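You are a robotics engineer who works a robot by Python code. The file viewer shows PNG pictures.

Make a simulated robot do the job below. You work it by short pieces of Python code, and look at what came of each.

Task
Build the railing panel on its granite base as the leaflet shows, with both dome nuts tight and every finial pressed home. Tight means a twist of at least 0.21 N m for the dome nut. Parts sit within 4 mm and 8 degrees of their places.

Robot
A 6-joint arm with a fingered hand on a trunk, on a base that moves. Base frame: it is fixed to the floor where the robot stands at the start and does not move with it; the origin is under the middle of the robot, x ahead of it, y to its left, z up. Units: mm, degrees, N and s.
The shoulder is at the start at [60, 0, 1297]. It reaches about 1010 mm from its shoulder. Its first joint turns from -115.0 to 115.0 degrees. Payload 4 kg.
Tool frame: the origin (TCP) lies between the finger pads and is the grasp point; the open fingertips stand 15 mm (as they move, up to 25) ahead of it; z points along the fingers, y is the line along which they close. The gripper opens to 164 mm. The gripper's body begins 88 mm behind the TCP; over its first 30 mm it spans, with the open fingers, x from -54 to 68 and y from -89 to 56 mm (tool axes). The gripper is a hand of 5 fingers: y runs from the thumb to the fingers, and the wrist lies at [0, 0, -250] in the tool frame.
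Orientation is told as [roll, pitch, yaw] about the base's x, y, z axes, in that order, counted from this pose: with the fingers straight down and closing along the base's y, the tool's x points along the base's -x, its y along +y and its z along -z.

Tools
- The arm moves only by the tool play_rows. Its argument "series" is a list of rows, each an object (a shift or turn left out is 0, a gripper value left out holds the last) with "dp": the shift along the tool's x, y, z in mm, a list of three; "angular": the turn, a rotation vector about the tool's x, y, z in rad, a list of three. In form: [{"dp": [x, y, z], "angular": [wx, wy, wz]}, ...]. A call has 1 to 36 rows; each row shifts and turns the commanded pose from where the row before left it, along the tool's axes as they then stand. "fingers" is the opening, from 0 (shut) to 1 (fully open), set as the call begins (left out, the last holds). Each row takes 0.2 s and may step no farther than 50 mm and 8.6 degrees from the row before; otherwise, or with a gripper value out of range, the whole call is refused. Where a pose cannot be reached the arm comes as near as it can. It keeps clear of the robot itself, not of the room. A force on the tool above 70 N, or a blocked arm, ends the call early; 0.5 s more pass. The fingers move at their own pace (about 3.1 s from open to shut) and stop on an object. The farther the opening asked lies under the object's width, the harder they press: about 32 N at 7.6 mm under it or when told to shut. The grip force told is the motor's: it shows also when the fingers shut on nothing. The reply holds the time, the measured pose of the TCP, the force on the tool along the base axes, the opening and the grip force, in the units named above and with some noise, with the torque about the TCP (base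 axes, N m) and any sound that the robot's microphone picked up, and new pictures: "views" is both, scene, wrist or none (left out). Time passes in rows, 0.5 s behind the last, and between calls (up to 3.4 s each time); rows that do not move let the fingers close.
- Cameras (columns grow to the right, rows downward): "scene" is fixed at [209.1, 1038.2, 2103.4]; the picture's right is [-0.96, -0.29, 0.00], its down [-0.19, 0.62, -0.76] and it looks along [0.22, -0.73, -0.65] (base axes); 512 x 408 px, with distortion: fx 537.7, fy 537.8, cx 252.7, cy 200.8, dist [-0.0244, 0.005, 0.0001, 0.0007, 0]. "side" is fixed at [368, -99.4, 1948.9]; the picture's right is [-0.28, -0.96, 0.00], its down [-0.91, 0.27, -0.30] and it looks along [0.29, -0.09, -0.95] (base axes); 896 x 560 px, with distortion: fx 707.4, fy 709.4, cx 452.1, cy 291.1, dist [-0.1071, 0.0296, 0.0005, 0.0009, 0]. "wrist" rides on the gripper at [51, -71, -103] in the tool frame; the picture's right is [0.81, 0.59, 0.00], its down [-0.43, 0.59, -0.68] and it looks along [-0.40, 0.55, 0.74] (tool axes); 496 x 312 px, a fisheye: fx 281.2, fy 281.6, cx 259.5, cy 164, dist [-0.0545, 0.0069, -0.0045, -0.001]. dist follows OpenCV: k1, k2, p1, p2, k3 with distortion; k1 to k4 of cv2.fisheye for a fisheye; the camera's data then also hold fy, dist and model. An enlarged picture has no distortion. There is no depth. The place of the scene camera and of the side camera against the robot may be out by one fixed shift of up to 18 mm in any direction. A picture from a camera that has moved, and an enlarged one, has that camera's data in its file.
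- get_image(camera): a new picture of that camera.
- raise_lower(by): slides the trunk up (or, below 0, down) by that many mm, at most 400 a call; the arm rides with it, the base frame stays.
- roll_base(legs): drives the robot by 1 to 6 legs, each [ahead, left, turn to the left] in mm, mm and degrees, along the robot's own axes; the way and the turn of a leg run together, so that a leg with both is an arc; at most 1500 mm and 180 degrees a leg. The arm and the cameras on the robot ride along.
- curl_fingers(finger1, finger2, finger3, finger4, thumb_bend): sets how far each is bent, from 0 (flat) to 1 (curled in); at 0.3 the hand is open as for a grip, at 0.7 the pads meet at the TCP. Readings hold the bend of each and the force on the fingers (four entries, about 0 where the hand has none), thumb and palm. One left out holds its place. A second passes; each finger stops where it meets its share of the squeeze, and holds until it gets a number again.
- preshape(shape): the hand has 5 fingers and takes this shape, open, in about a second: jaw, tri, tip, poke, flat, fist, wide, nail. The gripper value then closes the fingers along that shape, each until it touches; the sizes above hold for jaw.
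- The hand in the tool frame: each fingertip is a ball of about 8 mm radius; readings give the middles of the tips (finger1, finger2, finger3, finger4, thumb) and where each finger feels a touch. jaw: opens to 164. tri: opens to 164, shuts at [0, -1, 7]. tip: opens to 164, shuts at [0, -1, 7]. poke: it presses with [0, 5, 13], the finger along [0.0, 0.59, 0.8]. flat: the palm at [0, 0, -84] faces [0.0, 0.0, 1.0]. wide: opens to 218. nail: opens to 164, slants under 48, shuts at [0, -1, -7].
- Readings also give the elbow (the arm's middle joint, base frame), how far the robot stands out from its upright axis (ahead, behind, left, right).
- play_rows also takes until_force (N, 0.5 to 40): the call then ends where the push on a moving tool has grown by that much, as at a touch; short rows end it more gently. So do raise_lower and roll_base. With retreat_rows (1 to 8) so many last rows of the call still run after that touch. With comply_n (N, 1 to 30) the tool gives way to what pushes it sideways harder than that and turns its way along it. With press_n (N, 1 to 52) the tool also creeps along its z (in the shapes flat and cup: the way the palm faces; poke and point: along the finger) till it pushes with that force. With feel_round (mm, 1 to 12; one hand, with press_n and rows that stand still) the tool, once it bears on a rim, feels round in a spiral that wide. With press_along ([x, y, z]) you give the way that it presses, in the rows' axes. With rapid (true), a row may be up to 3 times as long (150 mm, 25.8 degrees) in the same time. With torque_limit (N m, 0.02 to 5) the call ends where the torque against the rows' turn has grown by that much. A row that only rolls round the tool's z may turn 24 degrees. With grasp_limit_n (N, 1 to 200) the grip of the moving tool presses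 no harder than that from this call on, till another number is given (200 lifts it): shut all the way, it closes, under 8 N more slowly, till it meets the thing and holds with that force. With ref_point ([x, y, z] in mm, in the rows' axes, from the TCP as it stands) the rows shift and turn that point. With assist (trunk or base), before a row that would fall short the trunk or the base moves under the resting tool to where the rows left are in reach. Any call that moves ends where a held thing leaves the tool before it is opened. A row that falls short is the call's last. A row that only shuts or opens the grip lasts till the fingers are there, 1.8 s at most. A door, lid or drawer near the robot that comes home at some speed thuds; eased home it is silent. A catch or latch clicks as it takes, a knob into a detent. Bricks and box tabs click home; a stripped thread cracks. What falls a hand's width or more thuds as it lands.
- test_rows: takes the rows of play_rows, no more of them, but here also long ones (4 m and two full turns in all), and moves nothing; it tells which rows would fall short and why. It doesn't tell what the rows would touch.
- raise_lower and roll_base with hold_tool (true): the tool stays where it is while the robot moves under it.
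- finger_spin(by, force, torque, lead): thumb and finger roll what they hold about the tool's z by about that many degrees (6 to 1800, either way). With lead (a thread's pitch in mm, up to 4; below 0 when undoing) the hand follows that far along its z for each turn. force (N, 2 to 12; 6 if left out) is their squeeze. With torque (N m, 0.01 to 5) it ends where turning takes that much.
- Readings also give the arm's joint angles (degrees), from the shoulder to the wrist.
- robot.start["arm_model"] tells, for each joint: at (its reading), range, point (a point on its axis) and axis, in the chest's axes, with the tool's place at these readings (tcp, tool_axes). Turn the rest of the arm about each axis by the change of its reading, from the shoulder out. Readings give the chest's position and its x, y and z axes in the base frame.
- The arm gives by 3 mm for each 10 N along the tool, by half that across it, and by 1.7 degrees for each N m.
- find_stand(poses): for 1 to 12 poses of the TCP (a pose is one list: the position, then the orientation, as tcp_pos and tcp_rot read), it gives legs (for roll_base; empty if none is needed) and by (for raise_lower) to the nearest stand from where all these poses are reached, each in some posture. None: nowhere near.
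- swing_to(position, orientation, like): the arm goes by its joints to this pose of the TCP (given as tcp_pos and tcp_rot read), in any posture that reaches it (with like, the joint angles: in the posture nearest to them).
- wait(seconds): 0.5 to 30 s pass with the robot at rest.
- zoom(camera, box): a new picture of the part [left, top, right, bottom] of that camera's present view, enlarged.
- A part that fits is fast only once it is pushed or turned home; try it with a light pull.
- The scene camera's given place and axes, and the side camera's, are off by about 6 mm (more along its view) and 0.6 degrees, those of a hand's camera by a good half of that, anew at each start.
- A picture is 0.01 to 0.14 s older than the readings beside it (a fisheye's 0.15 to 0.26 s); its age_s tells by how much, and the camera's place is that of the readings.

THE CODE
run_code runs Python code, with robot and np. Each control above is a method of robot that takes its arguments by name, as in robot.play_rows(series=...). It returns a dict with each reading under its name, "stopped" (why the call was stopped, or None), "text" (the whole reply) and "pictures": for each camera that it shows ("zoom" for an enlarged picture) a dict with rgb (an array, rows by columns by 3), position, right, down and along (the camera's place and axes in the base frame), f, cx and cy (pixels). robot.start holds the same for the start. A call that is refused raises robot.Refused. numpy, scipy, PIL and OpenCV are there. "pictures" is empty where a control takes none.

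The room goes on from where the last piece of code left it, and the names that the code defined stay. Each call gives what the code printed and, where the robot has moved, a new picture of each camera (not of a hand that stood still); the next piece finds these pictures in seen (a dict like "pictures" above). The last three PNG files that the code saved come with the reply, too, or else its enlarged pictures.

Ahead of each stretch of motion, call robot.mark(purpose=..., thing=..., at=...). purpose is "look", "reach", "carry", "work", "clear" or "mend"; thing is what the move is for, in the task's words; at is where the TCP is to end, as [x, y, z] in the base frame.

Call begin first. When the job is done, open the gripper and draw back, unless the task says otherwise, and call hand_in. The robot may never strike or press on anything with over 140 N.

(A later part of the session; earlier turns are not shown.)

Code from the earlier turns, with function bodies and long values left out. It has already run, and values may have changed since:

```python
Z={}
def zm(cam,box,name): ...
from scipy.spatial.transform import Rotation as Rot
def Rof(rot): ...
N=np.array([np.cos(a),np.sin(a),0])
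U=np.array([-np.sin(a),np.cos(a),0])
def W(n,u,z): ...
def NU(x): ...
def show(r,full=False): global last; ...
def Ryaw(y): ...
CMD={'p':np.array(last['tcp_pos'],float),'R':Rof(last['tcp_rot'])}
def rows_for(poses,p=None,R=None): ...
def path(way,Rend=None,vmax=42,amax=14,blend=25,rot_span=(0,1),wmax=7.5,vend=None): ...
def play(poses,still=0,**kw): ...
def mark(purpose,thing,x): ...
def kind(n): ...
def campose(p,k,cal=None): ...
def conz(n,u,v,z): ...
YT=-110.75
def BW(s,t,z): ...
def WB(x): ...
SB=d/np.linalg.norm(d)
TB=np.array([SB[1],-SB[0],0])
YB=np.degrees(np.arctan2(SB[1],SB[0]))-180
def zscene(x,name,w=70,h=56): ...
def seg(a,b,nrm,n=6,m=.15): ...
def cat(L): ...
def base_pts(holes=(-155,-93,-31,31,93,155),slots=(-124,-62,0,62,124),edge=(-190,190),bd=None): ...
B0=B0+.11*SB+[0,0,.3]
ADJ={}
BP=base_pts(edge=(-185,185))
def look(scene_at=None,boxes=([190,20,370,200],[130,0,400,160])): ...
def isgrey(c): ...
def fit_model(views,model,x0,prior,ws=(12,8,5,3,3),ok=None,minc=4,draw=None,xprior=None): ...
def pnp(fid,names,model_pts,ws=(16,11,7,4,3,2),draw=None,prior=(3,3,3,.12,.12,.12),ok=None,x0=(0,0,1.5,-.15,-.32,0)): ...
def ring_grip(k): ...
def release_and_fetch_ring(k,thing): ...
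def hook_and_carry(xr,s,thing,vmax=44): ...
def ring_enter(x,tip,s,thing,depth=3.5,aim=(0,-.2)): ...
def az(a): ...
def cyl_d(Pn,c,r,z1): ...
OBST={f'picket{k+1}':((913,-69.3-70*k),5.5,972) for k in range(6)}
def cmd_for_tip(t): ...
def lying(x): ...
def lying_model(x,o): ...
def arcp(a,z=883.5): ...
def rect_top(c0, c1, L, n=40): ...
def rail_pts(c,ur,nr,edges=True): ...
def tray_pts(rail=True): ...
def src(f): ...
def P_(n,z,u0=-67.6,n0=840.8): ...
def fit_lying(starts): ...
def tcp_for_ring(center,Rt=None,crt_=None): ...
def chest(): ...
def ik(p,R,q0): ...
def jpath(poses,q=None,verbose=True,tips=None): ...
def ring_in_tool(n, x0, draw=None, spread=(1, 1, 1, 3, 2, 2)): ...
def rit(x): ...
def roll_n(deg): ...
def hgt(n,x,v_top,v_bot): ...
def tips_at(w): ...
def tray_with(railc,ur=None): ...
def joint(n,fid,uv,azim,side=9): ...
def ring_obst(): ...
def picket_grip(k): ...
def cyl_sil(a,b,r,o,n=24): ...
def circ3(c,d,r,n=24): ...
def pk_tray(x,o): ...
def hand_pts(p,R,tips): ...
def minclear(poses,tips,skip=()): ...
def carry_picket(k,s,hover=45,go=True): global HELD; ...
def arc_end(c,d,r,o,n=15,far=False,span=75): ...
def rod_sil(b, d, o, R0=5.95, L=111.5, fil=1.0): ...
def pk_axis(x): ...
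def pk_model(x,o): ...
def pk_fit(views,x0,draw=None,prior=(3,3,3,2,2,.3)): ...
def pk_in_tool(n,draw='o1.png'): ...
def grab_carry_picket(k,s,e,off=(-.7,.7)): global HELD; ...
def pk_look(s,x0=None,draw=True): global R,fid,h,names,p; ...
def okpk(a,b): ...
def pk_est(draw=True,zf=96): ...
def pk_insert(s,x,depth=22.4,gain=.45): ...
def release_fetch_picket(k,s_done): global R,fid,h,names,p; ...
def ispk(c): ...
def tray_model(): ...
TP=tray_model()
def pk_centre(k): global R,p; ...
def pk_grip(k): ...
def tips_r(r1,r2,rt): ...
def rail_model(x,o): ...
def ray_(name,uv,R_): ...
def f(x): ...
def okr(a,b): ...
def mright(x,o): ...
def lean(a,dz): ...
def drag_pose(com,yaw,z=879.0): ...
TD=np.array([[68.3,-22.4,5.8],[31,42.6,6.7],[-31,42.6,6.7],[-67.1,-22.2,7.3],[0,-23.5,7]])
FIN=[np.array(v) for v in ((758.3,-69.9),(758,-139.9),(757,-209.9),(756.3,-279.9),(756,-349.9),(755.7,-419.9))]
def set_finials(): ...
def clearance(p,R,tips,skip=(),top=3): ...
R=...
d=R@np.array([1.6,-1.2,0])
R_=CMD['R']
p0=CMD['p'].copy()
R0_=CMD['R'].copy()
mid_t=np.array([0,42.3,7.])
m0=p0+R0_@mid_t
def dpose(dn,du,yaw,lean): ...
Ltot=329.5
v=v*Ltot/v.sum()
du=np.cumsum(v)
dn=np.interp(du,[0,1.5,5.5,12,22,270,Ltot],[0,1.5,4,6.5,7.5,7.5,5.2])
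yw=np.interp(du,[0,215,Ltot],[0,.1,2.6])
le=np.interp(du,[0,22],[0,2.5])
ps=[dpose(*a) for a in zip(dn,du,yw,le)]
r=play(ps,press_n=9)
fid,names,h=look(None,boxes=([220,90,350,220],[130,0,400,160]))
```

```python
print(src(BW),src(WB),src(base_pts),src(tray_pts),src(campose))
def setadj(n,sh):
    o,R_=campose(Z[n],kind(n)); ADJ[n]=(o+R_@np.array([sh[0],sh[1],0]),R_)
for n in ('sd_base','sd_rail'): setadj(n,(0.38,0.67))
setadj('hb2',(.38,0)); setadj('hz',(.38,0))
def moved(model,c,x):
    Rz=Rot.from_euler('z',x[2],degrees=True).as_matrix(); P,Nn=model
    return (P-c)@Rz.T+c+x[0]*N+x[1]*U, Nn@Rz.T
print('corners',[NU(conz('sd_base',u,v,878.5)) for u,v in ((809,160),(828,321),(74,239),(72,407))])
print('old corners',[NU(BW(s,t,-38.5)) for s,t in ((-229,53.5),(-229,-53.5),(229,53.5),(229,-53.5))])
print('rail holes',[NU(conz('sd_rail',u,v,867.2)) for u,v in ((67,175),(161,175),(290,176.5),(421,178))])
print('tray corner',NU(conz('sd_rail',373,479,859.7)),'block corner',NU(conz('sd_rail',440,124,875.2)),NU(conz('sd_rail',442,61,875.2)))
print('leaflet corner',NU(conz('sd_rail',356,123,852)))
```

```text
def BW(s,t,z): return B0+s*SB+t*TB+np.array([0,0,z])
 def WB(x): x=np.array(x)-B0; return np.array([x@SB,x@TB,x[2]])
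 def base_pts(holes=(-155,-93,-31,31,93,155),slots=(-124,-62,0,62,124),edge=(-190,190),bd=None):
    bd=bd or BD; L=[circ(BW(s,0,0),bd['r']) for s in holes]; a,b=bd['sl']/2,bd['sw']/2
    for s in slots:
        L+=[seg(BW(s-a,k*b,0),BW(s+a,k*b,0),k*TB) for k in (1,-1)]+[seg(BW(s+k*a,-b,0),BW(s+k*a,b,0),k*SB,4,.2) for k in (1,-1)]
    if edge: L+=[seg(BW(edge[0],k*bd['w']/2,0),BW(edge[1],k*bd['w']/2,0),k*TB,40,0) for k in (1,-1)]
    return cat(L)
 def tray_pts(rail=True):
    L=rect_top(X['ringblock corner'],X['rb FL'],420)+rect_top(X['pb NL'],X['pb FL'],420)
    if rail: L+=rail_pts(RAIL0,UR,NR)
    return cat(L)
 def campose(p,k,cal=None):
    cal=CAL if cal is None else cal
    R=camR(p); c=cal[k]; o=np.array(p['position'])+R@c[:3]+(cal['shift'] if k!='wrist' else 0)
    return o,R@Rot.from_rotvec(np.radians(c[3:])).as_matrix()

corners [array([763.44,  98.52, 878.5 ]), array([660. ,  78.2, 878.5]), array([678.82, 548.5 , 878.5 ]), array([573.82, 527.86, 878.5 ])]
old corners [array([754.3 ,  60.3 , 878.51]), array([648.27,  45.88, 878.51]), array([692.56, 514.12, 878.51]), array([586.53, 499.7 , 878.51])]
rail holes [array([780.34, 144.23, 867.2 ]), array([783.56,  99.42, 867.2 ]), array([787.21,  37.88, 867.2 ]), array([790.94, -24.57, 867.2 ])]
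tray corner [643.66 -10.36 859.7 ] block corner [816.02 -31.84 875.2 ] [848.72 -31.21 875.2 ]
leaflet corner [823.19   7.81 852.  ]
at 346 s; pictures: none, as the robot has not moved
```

```python
zscene(W(850,-230,870),'ht',w=130,h=104); setadj('ht',(.38,0))
zm('side',[490,110,780,291],'sd_tray'); setadj('sd_tray',(0.38,0.67))
TC=W(860,-245,860)
def fit_planar(views,model,c,x0,prior=(8,8,2),ws=(14,9,6,4,2),draw=None):
    return fit_model(views,lambda x,o:moved(model,c,x),x0,prior,ws=ws,ok=okr,draw=draw)
xt,i=fit_planar(['sd_tray','ht'],TP,TC,[0,3,0.3],draw=['o1.png','o2.png']); print('tray',xt,i)
def base_outline():
    L=[seg(BW(-215,k*12,0),BW(215,k*12,0),k*TB,60,.01) for k in (1,-1)]+[seg(BW(k*215,-12,0),BW(k*215,12,0),k*SB,8,.1) for k in (1,-1)]
    L+=[seg(BW(-229,k*53.5,-38.5),BW(229,k*53.5,-38.5),k*TB,60,.02) for k in (1,-1)]+[seg(BW(k*229,-53.5,-38.5),BW(k*229,53.5,-38.5),k*SB,20,.05) for k in (1,-1)]
    return cat(L)
BO=base_outline()
zm_old=[k for k in Z if k in ('pkS','ringsS','ringsL')]; print(zm_old,[kind(k) for k in zm_old])
xb_,i=fit_planar(['sd_base','hb2'],BO,B0,[-1.4,33,3],prior=(4,4,1),ws=(8,5,3,2),draw=['o3.png','o4.png']); print('base',xb_,i)
```

```text
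tray [2.83 4.15 0.21] {'n': [184, 409], 'med': 0.48, 'sd': array([0.08, 0.08, 0.03])}
['ringsL', 'ringsS', 'pkS'] ['scene', 'side', 'side']
base [-1.85 33.62  2.95] {'n': [277, 250], 'med': 0.4, 'sd': array([0.05, 0.09, 0.02])}
at 346 s; pictures: o2.png, o3.png, o4.png
```

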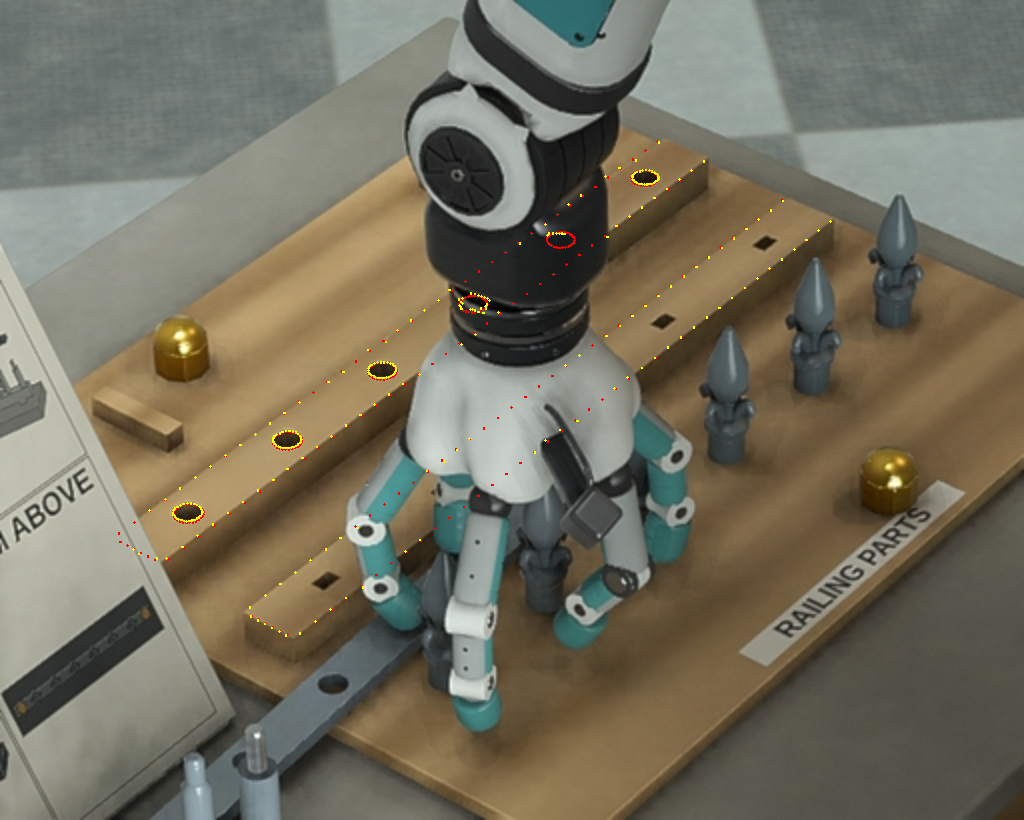

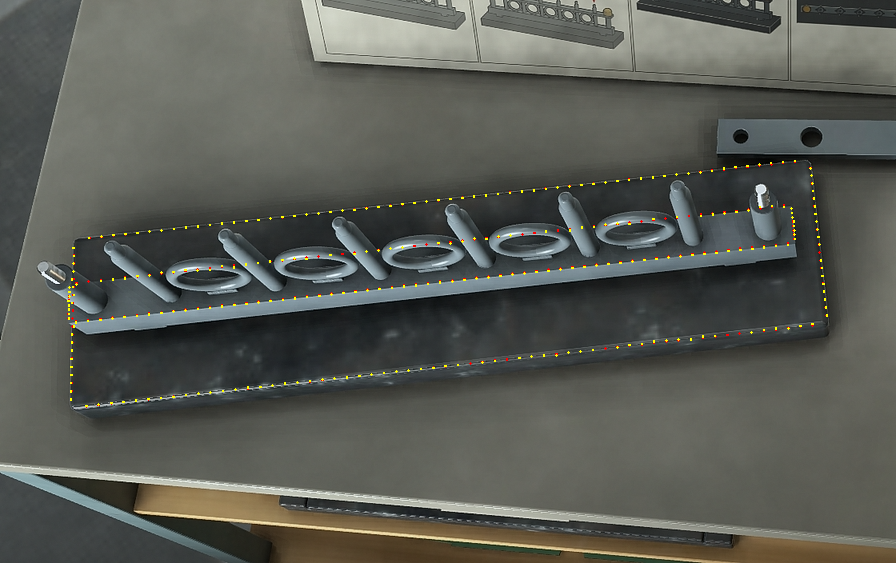

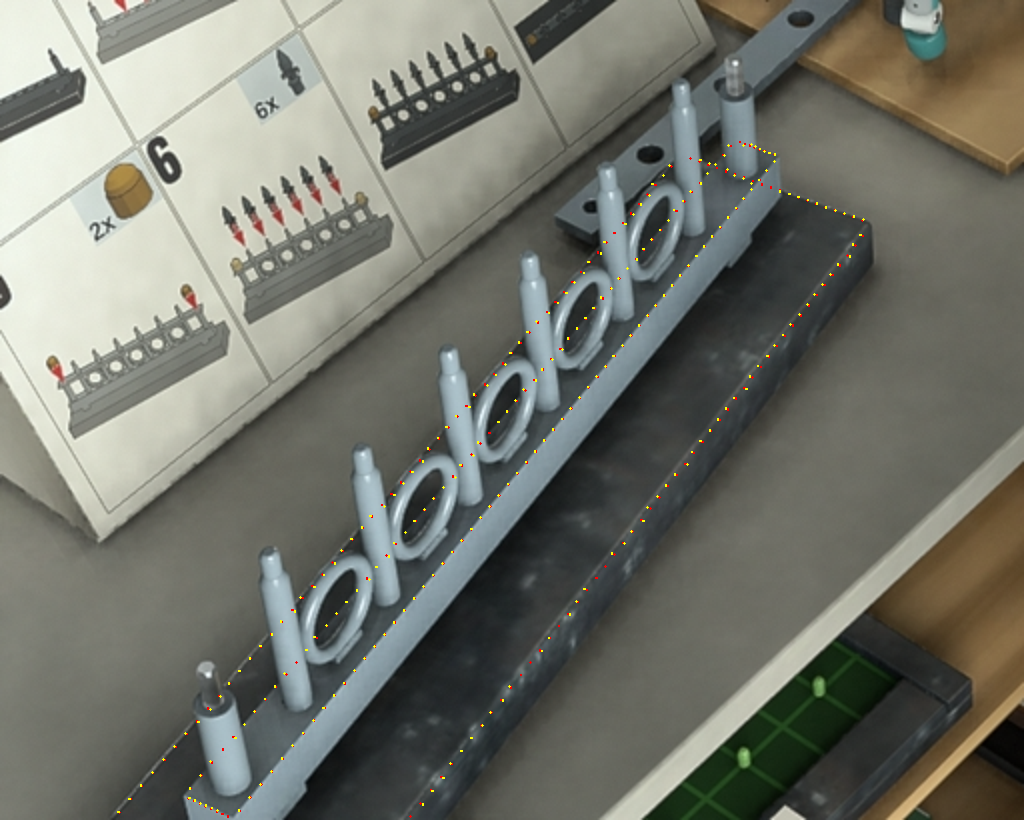

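```python
B_orig=(B0.copy(),SB.copy(),TB.copy(),YB); TP_orig=TP
def move_base(x):
    global B0,SB,TB,YB,BP,BO
    Rz=Rot.from_euler('z',x[2],degrees=True).as_matrix(); BP=moved(BP,B0,x); BO=moved(BO,B0,x); B0=B0+x[0]*N+x[1]*U; SB=Rz@SB; TB=Rz@TB; YB=YB+x[2]
    for k in list(OBST):
        if k.startswith(('ring','set','post')): OBST.pop(k)
    for s in (-155,-93,-31,31,93,155): OBST[f'set{s}']=(tuple(NU(BW(s,0,0))[:2]),6,1006.6)
    OBST['postR']=(tuple(NU(BW(-200,0,0))[:2]),8,986); OBST['postL']=(tuple(NU(BW(200,0,0))[:2]),8,986)
    for s in (-124,-62,0,62,124):
        for j,(d,z) in enumerate(((-20,949),(-13,960),(0,965),(13,960),(20,949))): OBST[f'ring{s}_{j}']=(tuple(NU(BW(s+d,0,0))[:2]),4,z)
move_base(xb_)
TP=moved(TP,TC,xt)
def tmove(nu): return NU(moved((W(nu[0],nu[1],860)[None],np.zeros((1,3))),TC,xt)[0][0])[:2]
FIN=[tmove(c) for c in FIN]; set_finials(); OBST['nutN']=(tuple(tmove((673.8,-294.5))),13,885); print(FIN,OBST['nutN'])
def box_d(Pw,rr,lo,hi):
    q=(Pw-B0)@np.array([SB,TB,[0,0,1.]]).T; d=np.maximum(np.maximum(np.array(lo)-q,q-np.array(hi)),0); return round(float((np.linalg.norm(d,axis=1)-rr).min()),1)
_clear1=clearance
def clearance(p,R,tips,skip=(),top=3):
    out=dict(_clear1(p,R,tips,skip,top=6)); Pw,rr=hand_pts(p,R,tips)
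    out['granite']=box_d(Pw,rr,(-229,-53.5,-66),(229,53.5,-38.5)); out['baserail']=box_d(Pw,rr,(-215,-12,-40),(215,12,0))
    return sorted(out.items(),key=lambda t:t[1])[:top]
def rail_frame(x):
    a=np.radians(x[2]); t=np.radians(x[4]) if len(x)>4 else 0; ur=np.cos(a)*U-np.sin(a)*N; nr=np.cross(ur,[0,0,1.]); ur=ur*np.cos(t)-np.array([0,0,np.sin(t)])
    return W(x[0],x[1],x[3] if len(x)>3 else 867.2),ur,nr
def rail_m(ss,smin=-215,smax=215,near=False):
    def m(x,o):
        c,ur,nr=rail_frame(x); up=np.cross(nr,ur); L=[]
        for s in ss:
            th=np.linspace(0,2*np.pi,32,endpoint=False); d=np.outer(np.cos(th),ur)+np.outer(np.sin(th),nr); L.append((c+s*ur+(4.6 if abs(s)==200 else 6.6)*d,d))
        L.append(seg(c+smax*ur+12*nr,c+smin*ur+12*nr,nr,40,.01))
        if near: L.append(seg(c+smax*ur-12*nr,c+smin*ur-12*nr,-nr,40,.01))
        return cat(L)
    return m
xr,i=fit_model(['sd_rail'],rail_m((200,155,93,31),0),[792.9,-55.5,3.6],[3,3,1],ws=(6,4,2),ok=okr,draw=['o1.png']); print(xr,i)
RAILC,URC,NRC=rail_frame(xr); TPR=cat([TP]+rail_pts(RAILC,URC,NRC))
p,R=pnp(fid,names,TPR,x0=(-1,0,0,0,0,0),prior=(2,2,2,.2,.2,.2),draw=['o2.png','o3.png'])
print('tool',NU(p),'holes in tool',R.T@(RAILC-31*URC-p),R.T@(RAILC-93*URC-p),np.degrees(R.T@URC))
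```

```text
[array([760.49, -66.12]), array([ 760.45, -136.12]), array([ 759.7 , -206.12]), array([ 759.25, -276.12]), array([ 759.21, -346.13]), array([ 759.16, -416.13])] ((np.float64(676.8073216090355), np.float64(-291.0235719056488)), 13, 885)
[792.77 -55.38   3.52] {'n': [168], 'med': 0.46, 'sd': array([0.13, 0.09, 0.06])}
f101 pnp d [-2.4   0.73  2.73] [-0.01  0.13 -0.06] [51, 64] 0.35 [0.24 0.16 0.31]
tool [ 744.46 -110.55  887.29] holes in tool [23.02 51.29 18.74] [-38.95  53.33  19.45] [57.26 -1.88 -0.66]
at 346 s; pictures: o1.png, o2.png, o3.png
```

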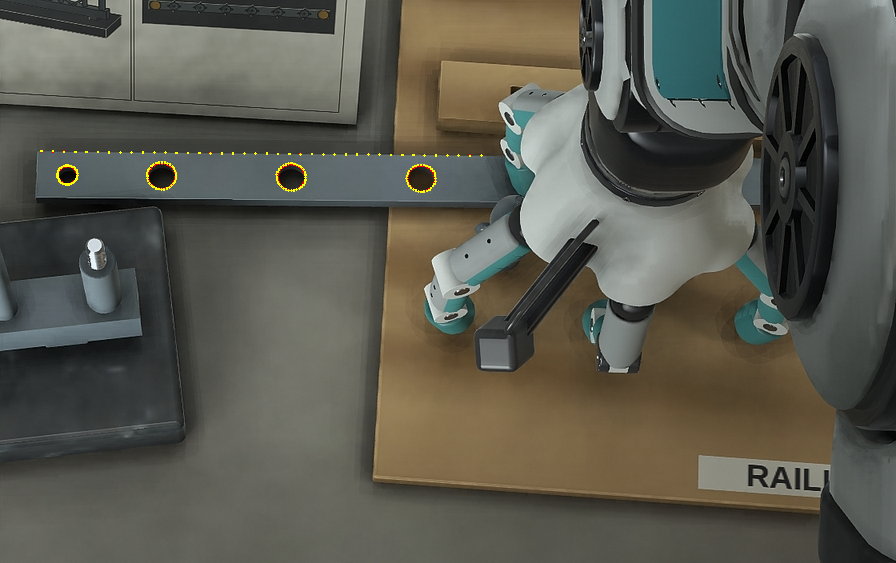

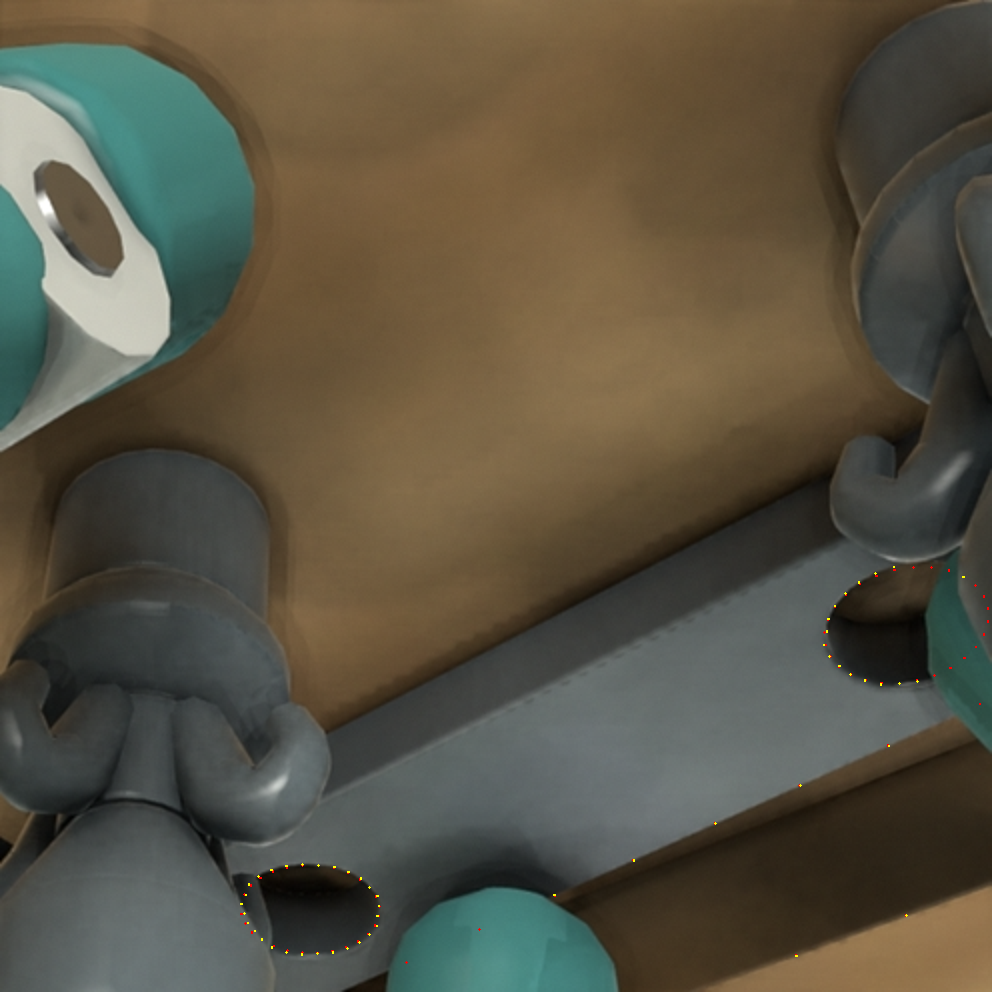

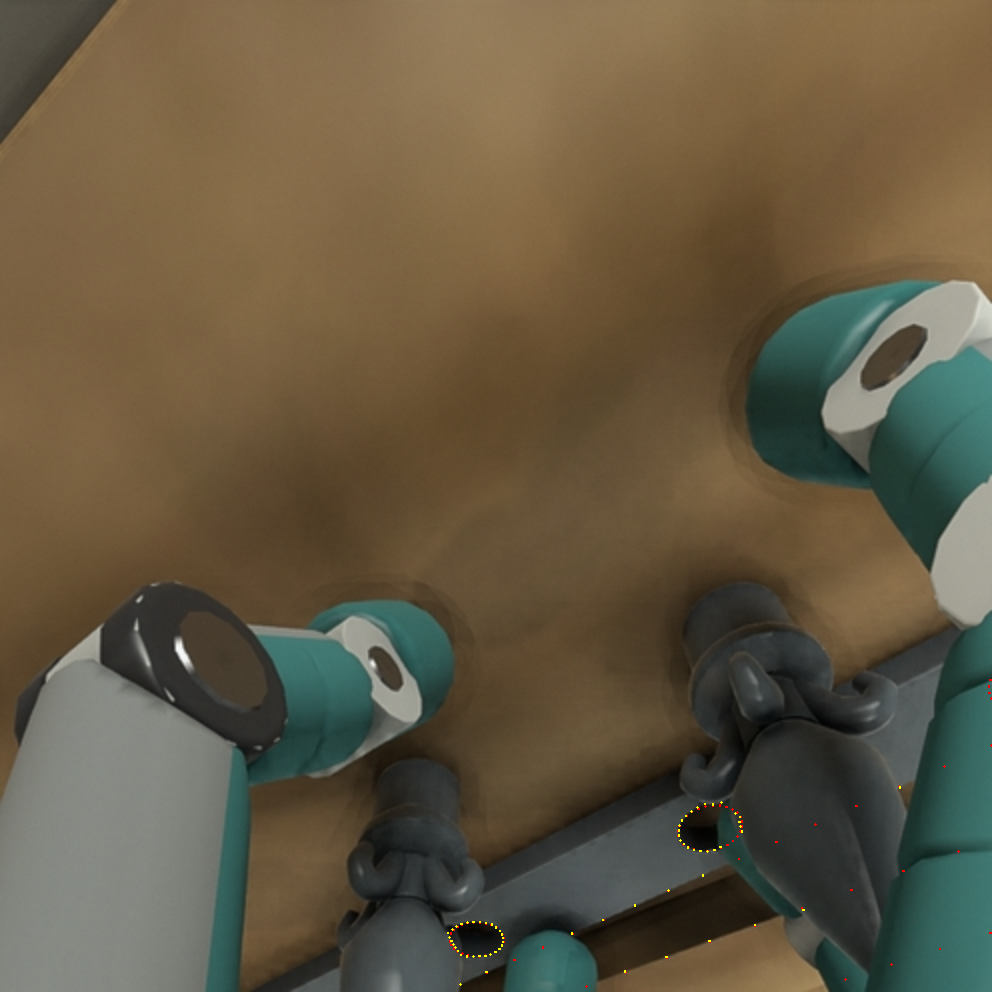

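```python
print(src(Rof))
def play(poses,still=0,**kw):
    rows=rows_for(poses)+[{'dp':[0,0,0]}]*still
    r=robot.play_rows(series=rows,**kw)
    if r['stopped'] is None and not any(k in kw for k in ('press_n','comply_n')):
        if poses: CMD['p'],CMD['R']=poses[-1][0].copy(),poses[-1][1].copy()
    else:
        CMD['p']=np.array(r['tcp_pos'],float)
        if poses and r['stopped'] is None and 'comply_n' not in kw: CMD['R']=poses[-1][1].copy()
        elif 'comply_n' in kw or 'now the measured one' in str(r['stopped']) or (poses and np.linalg.norm(Rot.from_matrix(CMD['R'].T@poses[-1][1]).as_rotvec())>.003): CMD['R']=Rof(r['tcp_rot'])
    show(r); print('    cmd',NU(CMD['p']),'meas-cmd',NU(np.array(r['tcp_pos'])-CMD['p']))
    return r
CMD['R']=Rof(last['tcp_rot'])
def Rlean(yaw,lean): return Ryaw(yaw)@Rot.from_euler('x',lean,degrees=True).as_matrix()
Rq=Rlean(YT+3.5,2.0); mid=RAILC-62*URC+[0,0,5+8]; q=mid-Rq@np.array([-.3,42.9,6.7]); q=q+(CMD['p']-p)*np.array([1,1,.5])
print(NU(q))
mark('mend','top rail',q-[0,0,8])
TD2=np.array([[47.5,-15.5,7],[31,42.6,6.7],[-31,42.6,6.7],[-67.1,-22.2,7.3],[0,-22,7]])
ps=path([q],Rq,amax=5); print(len(ps),minclear([(a+p-CMD['p'],b) for a,b in ps],TD))
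r=play(ps); print(r['fingertips'],r['bend'])
r=show(robot.curl_fingers(finger1=0.5,finger2=0.489,finger3=0.489)); print(r['fingertips'],r['bend'])
fid,names,h=look(None,boxes=([230,110,360,240],[130,0,400,160]))
p,R=pnp(fid,names,TPR,x0=(-1,0,1,0,0,0),prior=(2,2,2,.2,.2,.2),draw=['o2.png','o3.png'])
print('tool',NU(p),'holes in tool',R.T@(RAILC-31*URC-p),R.T@(RAILC-93*URC-p),np.degrees(R.T@URC))
```

```text
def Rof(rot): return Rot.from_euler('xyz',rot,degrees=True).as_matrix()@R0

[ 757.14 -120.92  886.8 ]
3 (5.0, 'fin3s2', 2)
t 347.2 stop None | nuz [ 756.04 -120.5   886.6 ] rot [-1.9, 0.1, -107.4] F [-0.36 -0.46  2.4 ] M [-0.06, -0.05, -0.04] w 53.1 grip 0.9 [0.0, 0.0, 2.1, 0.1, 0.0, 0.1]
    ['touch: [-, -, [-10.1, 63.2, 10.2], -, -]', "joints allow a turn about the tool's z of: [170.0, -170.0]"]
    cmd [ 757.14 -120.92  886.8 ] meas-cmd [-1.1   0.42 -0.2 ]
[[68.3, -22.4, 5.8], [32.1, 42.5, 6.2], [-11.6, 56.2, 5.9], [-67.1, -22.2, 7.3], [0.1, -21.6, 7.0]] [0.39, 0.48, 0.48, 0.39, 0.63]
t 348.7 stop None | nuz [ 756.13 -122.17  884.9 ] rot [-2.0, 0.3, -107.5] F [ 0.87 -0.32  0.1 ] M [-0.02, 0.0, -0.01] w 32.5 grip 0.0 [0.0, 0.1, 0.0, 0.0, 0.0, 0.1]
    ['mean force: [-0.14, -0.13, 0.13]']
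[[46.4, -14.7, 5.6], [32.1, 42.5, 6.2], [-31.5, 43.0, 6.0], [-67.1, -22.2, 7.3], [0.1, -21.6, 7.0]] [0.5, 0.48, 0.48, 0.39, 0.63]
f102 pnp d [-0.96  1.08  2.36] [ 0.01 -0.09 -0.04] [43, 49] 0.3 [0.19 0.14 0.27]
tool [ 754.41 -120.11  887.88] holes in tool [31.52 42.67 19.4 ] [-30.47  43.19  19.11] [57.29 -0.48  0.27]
at 349 s; pictures: scene, wrist, side, w102_1.png, o2.png, o3.png
```

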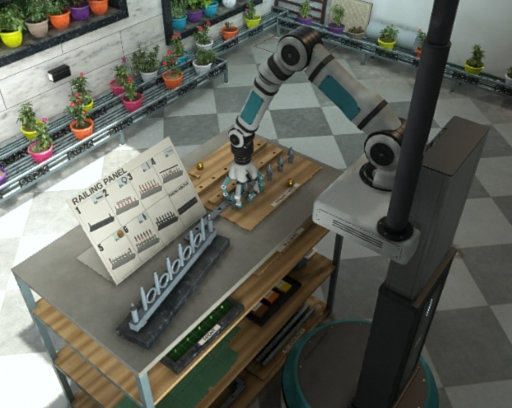

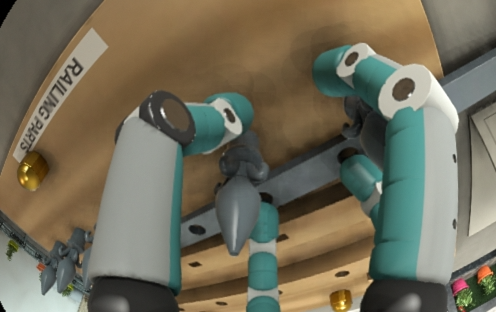

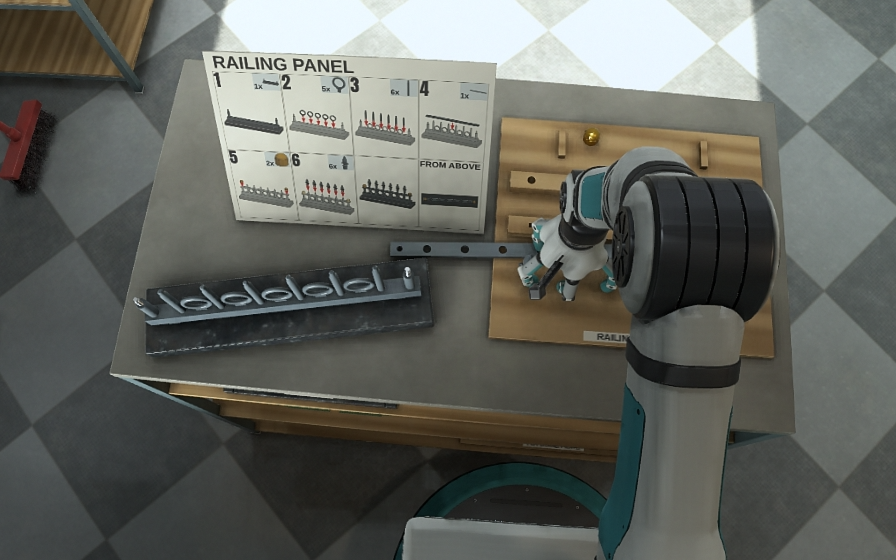

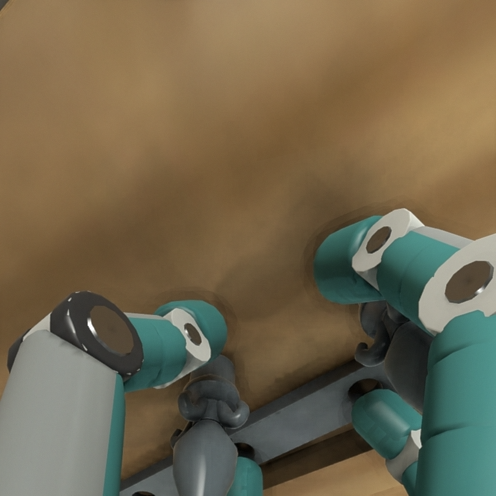

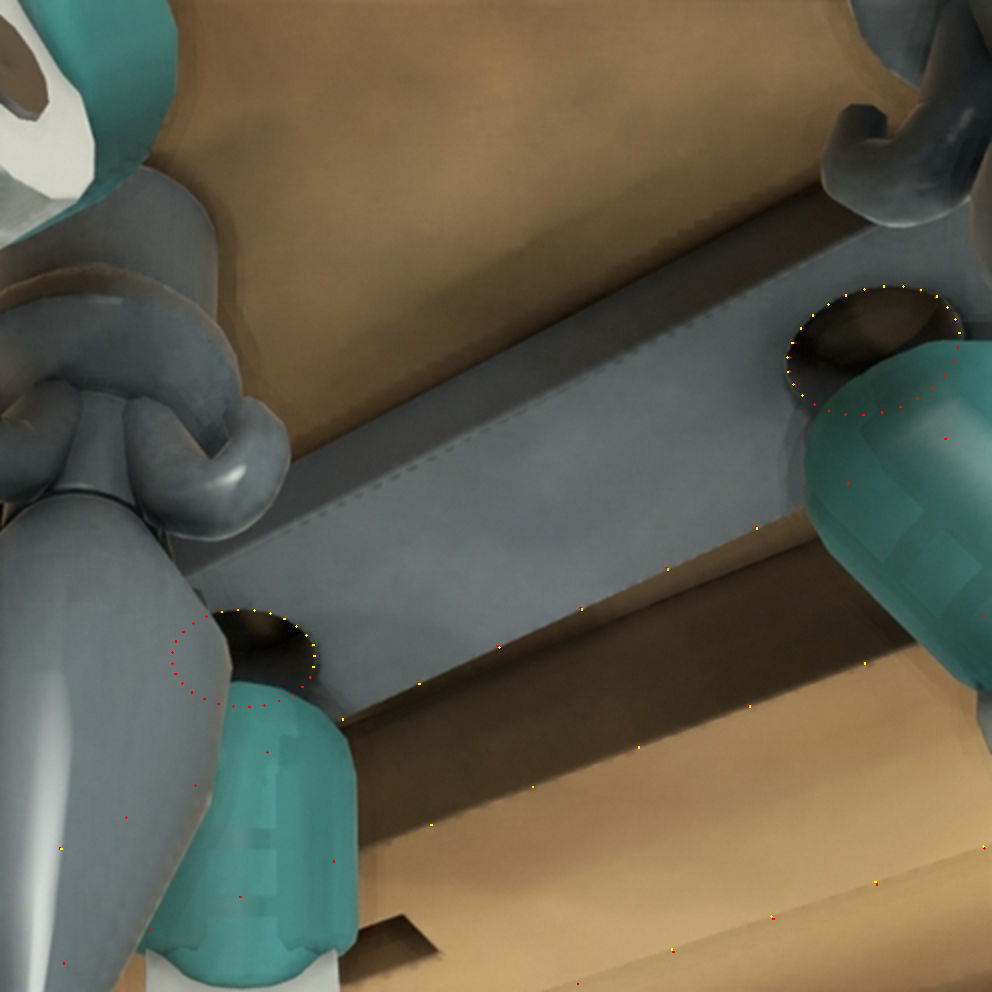

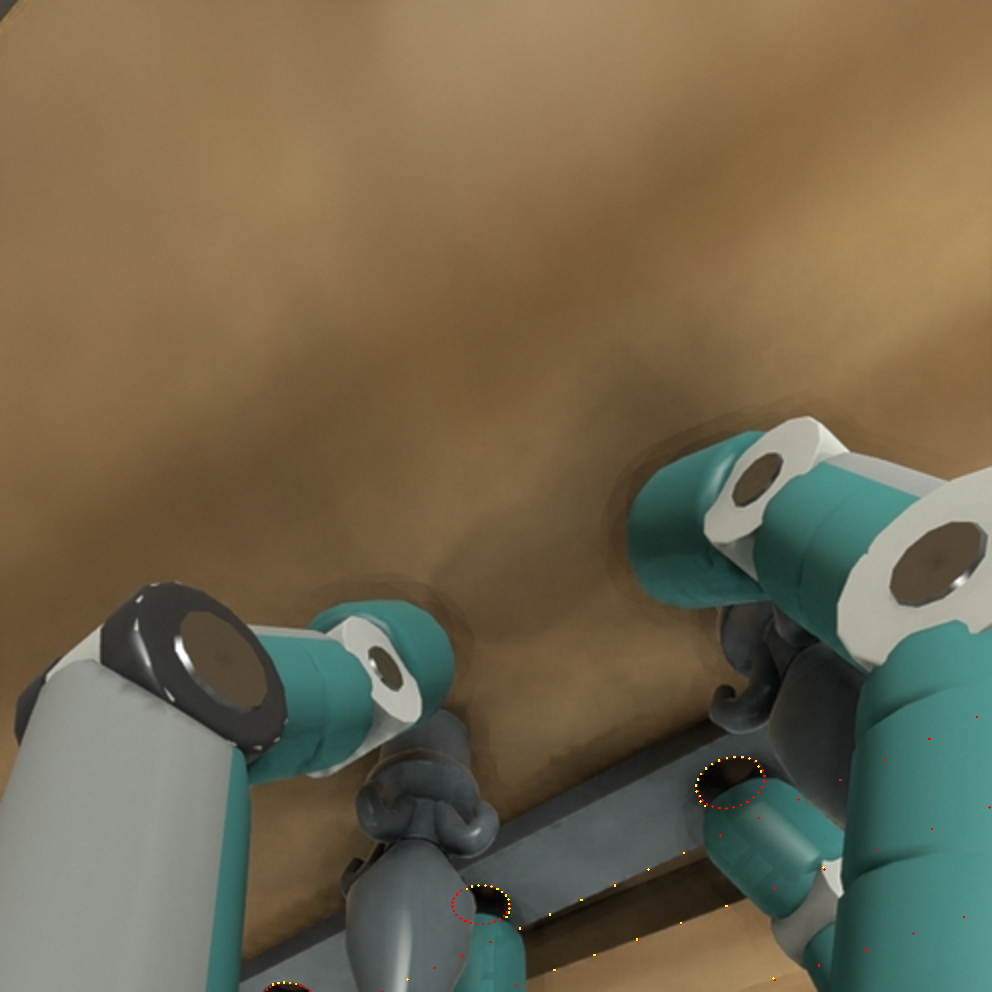

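```python
p0=CMD['p'].copy(); R_=CMD['R']; d=R@np.array([.4,-.3,0]); d[2]=0; DT=p-p0
r=play([(p0+d+[0,0,-z],R_) for z in (2.5,6,8.5,10)],still=1); print(r['fingertips'])
p0=CMD['p'].copy(); R0_=CMD['R'].copy(); m0=p0+R0_@mid_t
v=np.r_[2,4,7,9,10,10,10,9,6,3.]; du=np.cumsum(v)
dn=np.interp(du,[0,2,6,13,70],[0,-1.2,-3,-4.5,-5]); yw=np.interp(du,[0,22,70],[0,0,-5.5])
ps=[dpose(a,b,c,0) for a,b,c in zip(dn,du,yw)]
tp=np.array(last['fingertips'])
for a,b in ps: print(NU(a+DT+[0,0,2]).round(0),clearance(a+DT+[0,0,2],b,tp))
```

```text
t 350.2 stop None | nuz [ 754.07 -119.53  880.8 ] rot [-1.5, 0.2, -107.0] F [-5.14  2.88 10.3 ] M [-0.1, -0.37, 0.14] w 32.5 grip 6.6 [0.0, 5.6, 8.0, 0.1, 0.0, 0.0]
    ['touch: [-, [28.7, 49.9, 12.0], [-34.9, 47.5, 12.0], -, -]', "joints allow a turn about the tool's z of: [170.0, -170.0]"]
    cmd [ 756.82 -120.54  876.8 ] meas-cmd [-2.75  1.01  4.  ]
[[46.4, -14.7, 5.6], [29.3, 43.5, 6.6], [-30.6, 41.9, 6.4], [-67.1, -22.2, 7.3], [0.1, -21.6, 7.0]]
[ 753. -118.  880.] [('fin1s2', 2.3), ('fin1a', 5.1), ('fin3s2', 5.4)]
[ 751. -114.  880.] [('fin1s2', 4.5), ('fin1a', 6.3), ('fin3s2', 9.4)]
[ 750. -107.  880.] [('fin1s2', 8.0), ('fin1a', 8.1), ('fin2a', 11.7)]
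[750. -98. 880.] [('fin1a', 9.7), ('fin1s0', 11.4), ('fin1s2', 12.4)]
[749. -87. 880.] [('fin1a', 11.8), ('fin1s0', 14.3), ('fin2a', 15.3)]
[749. -76. 880.] [('fin2s2', 11.1), ('fin2a', 12.4), ('fin1a', 13.8)]
[749. -65. 880.] [('fin2s2', 9.5), ('fin1a', 12.4), ('fin1s2', 12.6)]
[749. -55. 880.] [('fin2s2', 11.8), ('fin1a', 14.3), ('fin1s2', 14.8)]
[749. -49. 880.] [('fin1a', 11.9), ('fin1s0', 15.1), ('fin2s2', 15.2)]
[749. -46. 880.] [('fin1a', 10.5), ('fin1s0', 13.5), ('fin1c', 14.8)]
at 350 s; pictures: scene, wrist, side
```

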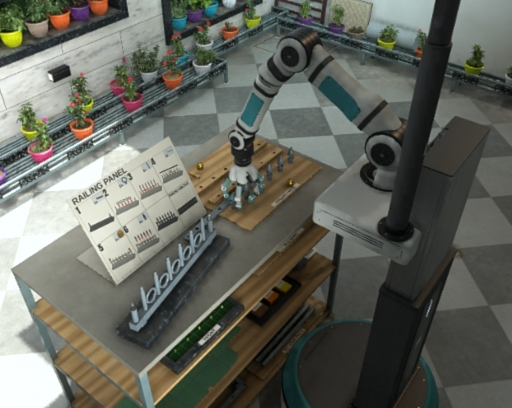

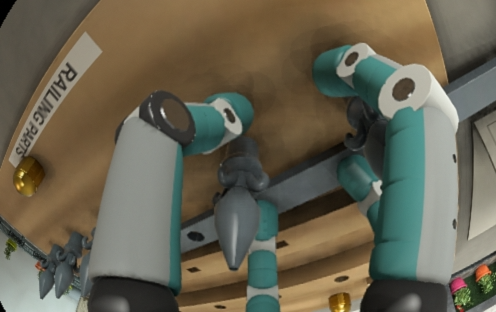

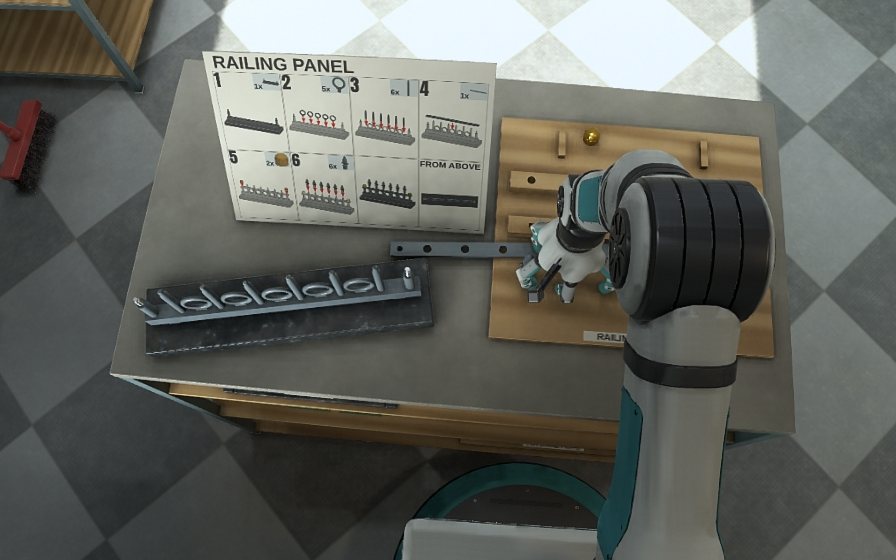

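```python
mark('work','top rail',ps[-1][0])
off=np.array(last['tcp_pos'])-CMD['p']
r=play(ps,until_force=14); print(r['fingertips'])
zm('side',[340,220,600,340],'sd_rail'); setadj('sd_rail',(0.38,0.67)); zscene(W(770,20,870),'hz',w=80,h=64); setadj('hz',(.38,0))
```

```text
t 353.8 stop None | nuz [751.21 -47.96 878.4 ] rot [-1.5, 0.4, -113.0] F [-0.99 -4.75  8.4 ] M [-0.06, -0.37, -0.19] w 32.0 grip 6.8 [0.1, 10.2, 2.9, 0.0, 0.0, 0.0]
    ['touch: [-, [37.3, 43.6, 10.7], [-36.9, 45.8, 10.5], -, -]', "joints allow a turn about the tool's z of: [160.0, -180.0]"]
    cmd [751.78 -46.51 876.8 ] meas-cmd [-0.57 -1.45  1.6 ]
[[46.4, -14.7, 5.6], [31.5, 43.2, 6.5], [-30.5, 43.8, 6.8], [-67.1, -22.2, 7.3], [0.1, -21.6, 7.0]]
at 354 s; pictures: scene, wrist, side, sd_rail.png, hz.png
```

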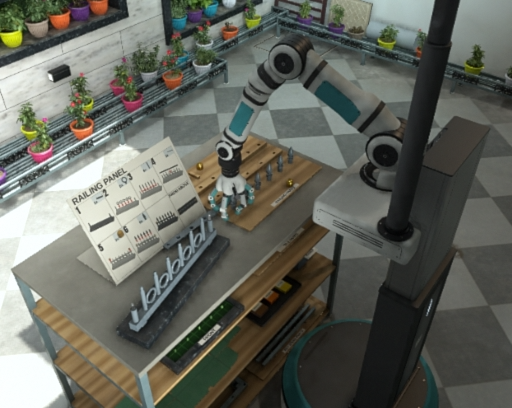

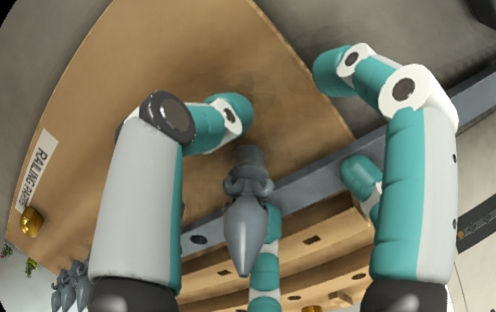

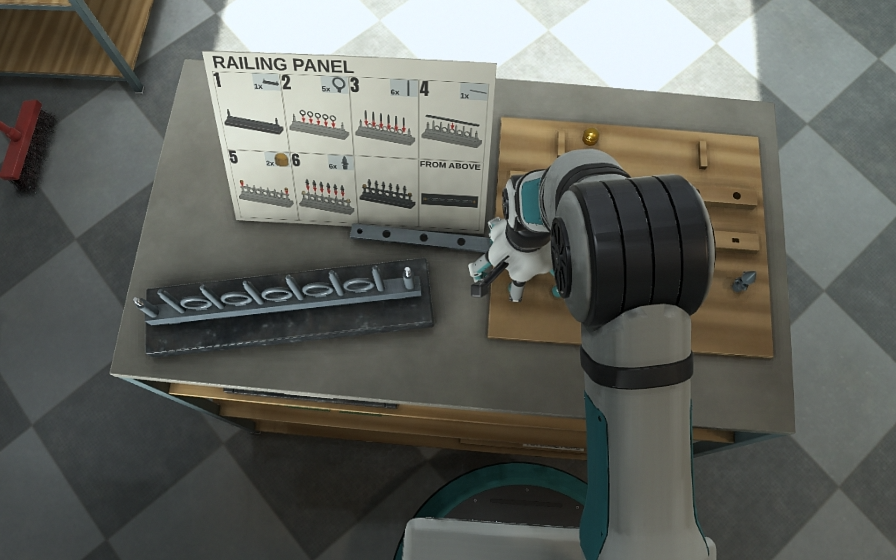

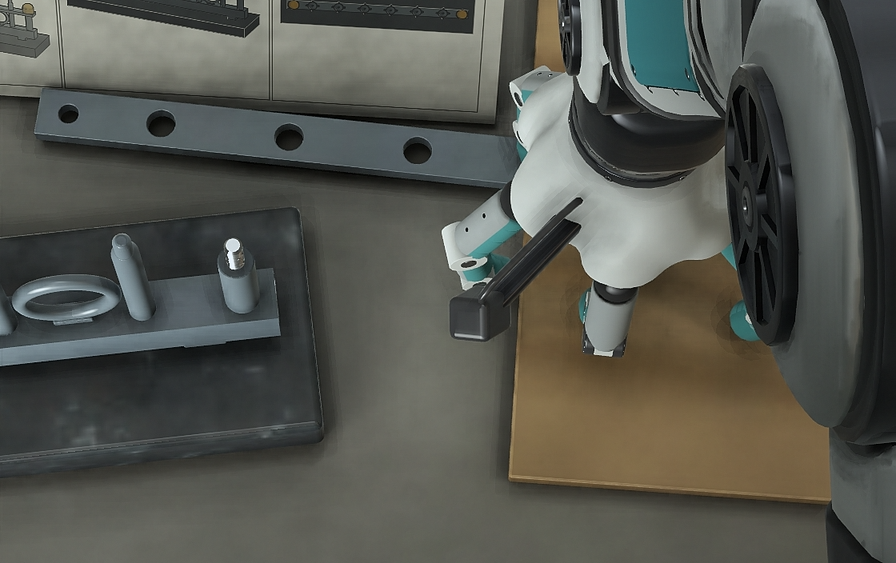

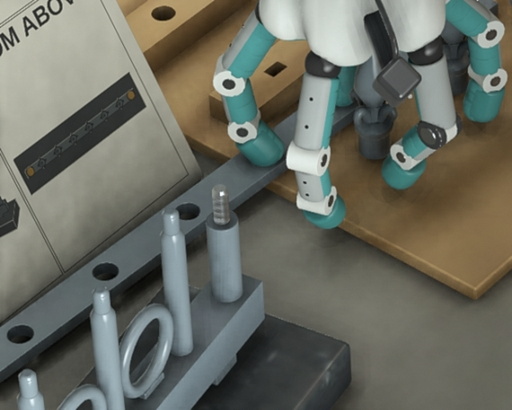

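```python
print('rail holes',[NU(conz('sd_rail',u,v,867.2)).round(1) for u,v in ((68,114),(161,124),(289,137.5),(417,150.5))])
print('leaflet corner',NU(conz('sd_rail',494,122,852)))
xr,i=fit_model(['sd_rail','hz'],rail_m((200,155,93,31),0),[797,13,-3.5,867.2,0],[3,3,1,1,1],ws=(12,8,6,4,2),ok=okr,draw=['o1.png','o2.png']); print(xr,i)
c,ur,nr=rail_frame(xr); print('far-left corner',NU(c+215*ur+12*nr),'right near corner',NU(c-215*ur-12*nr))
zscene(W(805,200,865),'hz2',w=50,h=40)
```

```text
rail holes [array([806.8, 213.1, 867.2]), array([804.8, 167.9, 867.2]), array([802.3, 106. , 867.2]), array([800. ,  44.3, 867.2])]
leaflet corner [823.57   8.22 852.  ]
[798.76  13.62  -2.35 868.14   0.17] {'n': [168, 125], 'med': 0.42, 'sd': array([0.18, 0.07, 0.09, 0.31, 0.16])}
far-left corner [819.55 227.94 867.5 ] right near corner [ 777.96 -200.71  868.78]
at 354 s; pictures: o1.png, o2.png, hz2.png
```

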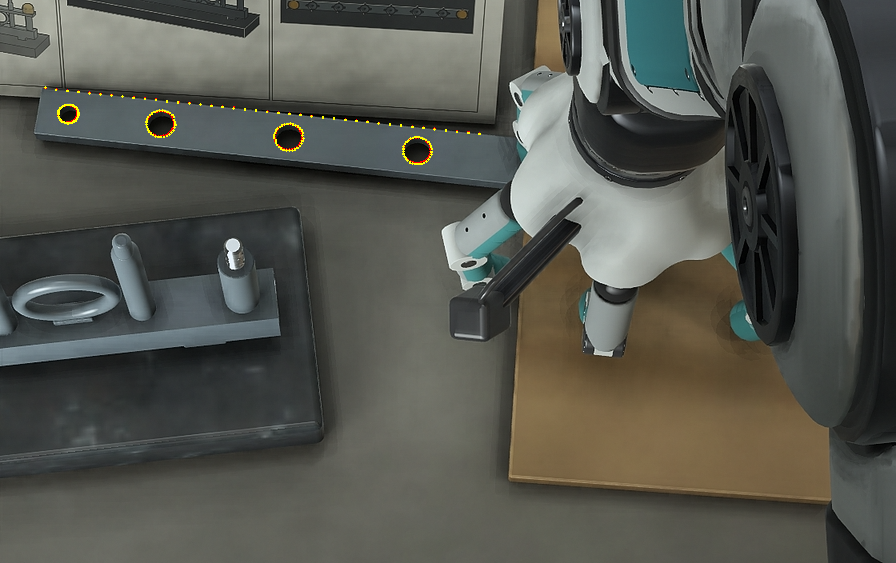

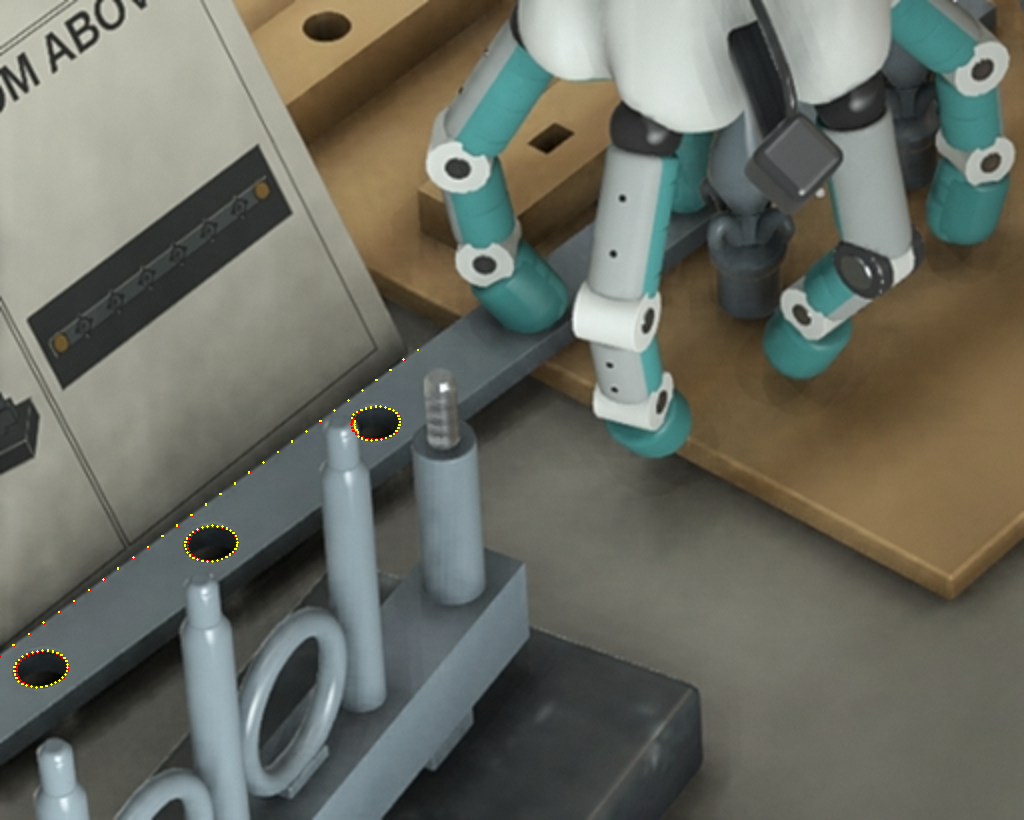

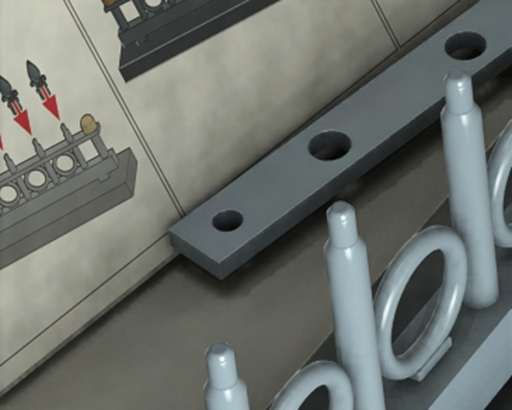

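```python
p0=CMD['p'].copy(); R0_=CMD['R'].copy(); m0=p0+R0_@mid_t; DT=(c-62*ur+[0,0,4.2])-m0; print('true-cmd',NU(DT))
def dpose2(dn,du,dz,yaw,pitch):
    R_=Rot.from_rotvec(np.radians(pitch)*np.cross([0,0,1.],U)).as_matrix()@Rot.from_euler('z',yaw,degrees=True).as_matrix()@R0_
    return (m0+dn*N+du*U+[0,0,dz]-R_@mid_t,R_)
v=np.r_[2,4,6,8,9,9,9,8,5.5,3.]; du=np.cumsum(v); print(du[-1])
ps=[dpose2(np.interp(b,[0,25],[0,-4.8]),b,np.interp(b,[10,60],[0,-.8]),np.interp(b,[0,25],[0,1.3]),np.interp(b,[10,45],[0,1.6])) for b in du]
print('left side down?',ps[-1][1][2,0]-R0_[2,0])
tp=np.array(last['fingertips']); mc=minclear([(a+DT,b) for a,b in ps],tp); print(mc,clearance(ps[-1][0]+DT,ps[-1][1],tp))
if mc[0]>3 and ps[-1][1][2,0]-R0_[2,0]<0:
    mark('work','top rail',ps[-1][0]); r=play(ps,until_force=10); print(r['fingertips'])
    zm('side',[300,220,560,340],'sd_rail'); setadj('sd_rail',(0.38,0.67)); zscene(W(785,110,870),'hz',w=90,h=72); setadj('hz',(.38,0))
    xr,i=fit_model(['sd_rail','hz'],rail_m((200,155,93),40),[792.5,77,-1,865.5,1.6],[3,3,1,.5,.3],ws=(12,8,6,4,2),ok=okr,draw=['o1.png','o2.png']); print(xr,i)
```

```text
true-cmd [ 2.44 -0.25  4.2 ]
63.5
left side down? -0.02791856619783334
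(10.0, 'fin1s2', 7) [('fin1s2', 11.8), ('granite', 12.6), ('baserail', 13.8)]
t 357.0 stop None | nuz [748.9   15.59 879.3 ] rot [-1.6, -1.3, -111.9] F [ 1.94 -2.05  5.4 ] M [-0.06, -0.25, -0.16] w 32.0 grip 4.3 [0.0, 6.0, 3.6, 0.1, 0.0, 0.0]
    ['touch: [-, [32.5, 34.9, 10.8], [-22.7, 42.7, 10.5], -, -]', "joints allow a turn about the tool's z of: [150.0, -190.0]"]
    cmd [746.95  16.28 875.98] meas-cmd [ 1.95 -0.68  3.32]
[[46.4, -14.7, 5.6], [31.5, 36.7, 7.2], [-26.9, 40.1, 2.5], [-67.1, -22.2, 7.3], [0.1, -21.6, 7.0]]
[788.43  79.24  -2.41 865.55   1.64] {'n': [135, 136], 'med': 0.34, 'sd': array([0.23, 0.07, 0.09, 0.35, 0.13])}
at 357 s; pictures: scene, wrist, side, hz.png, o1.png, o2.png
```

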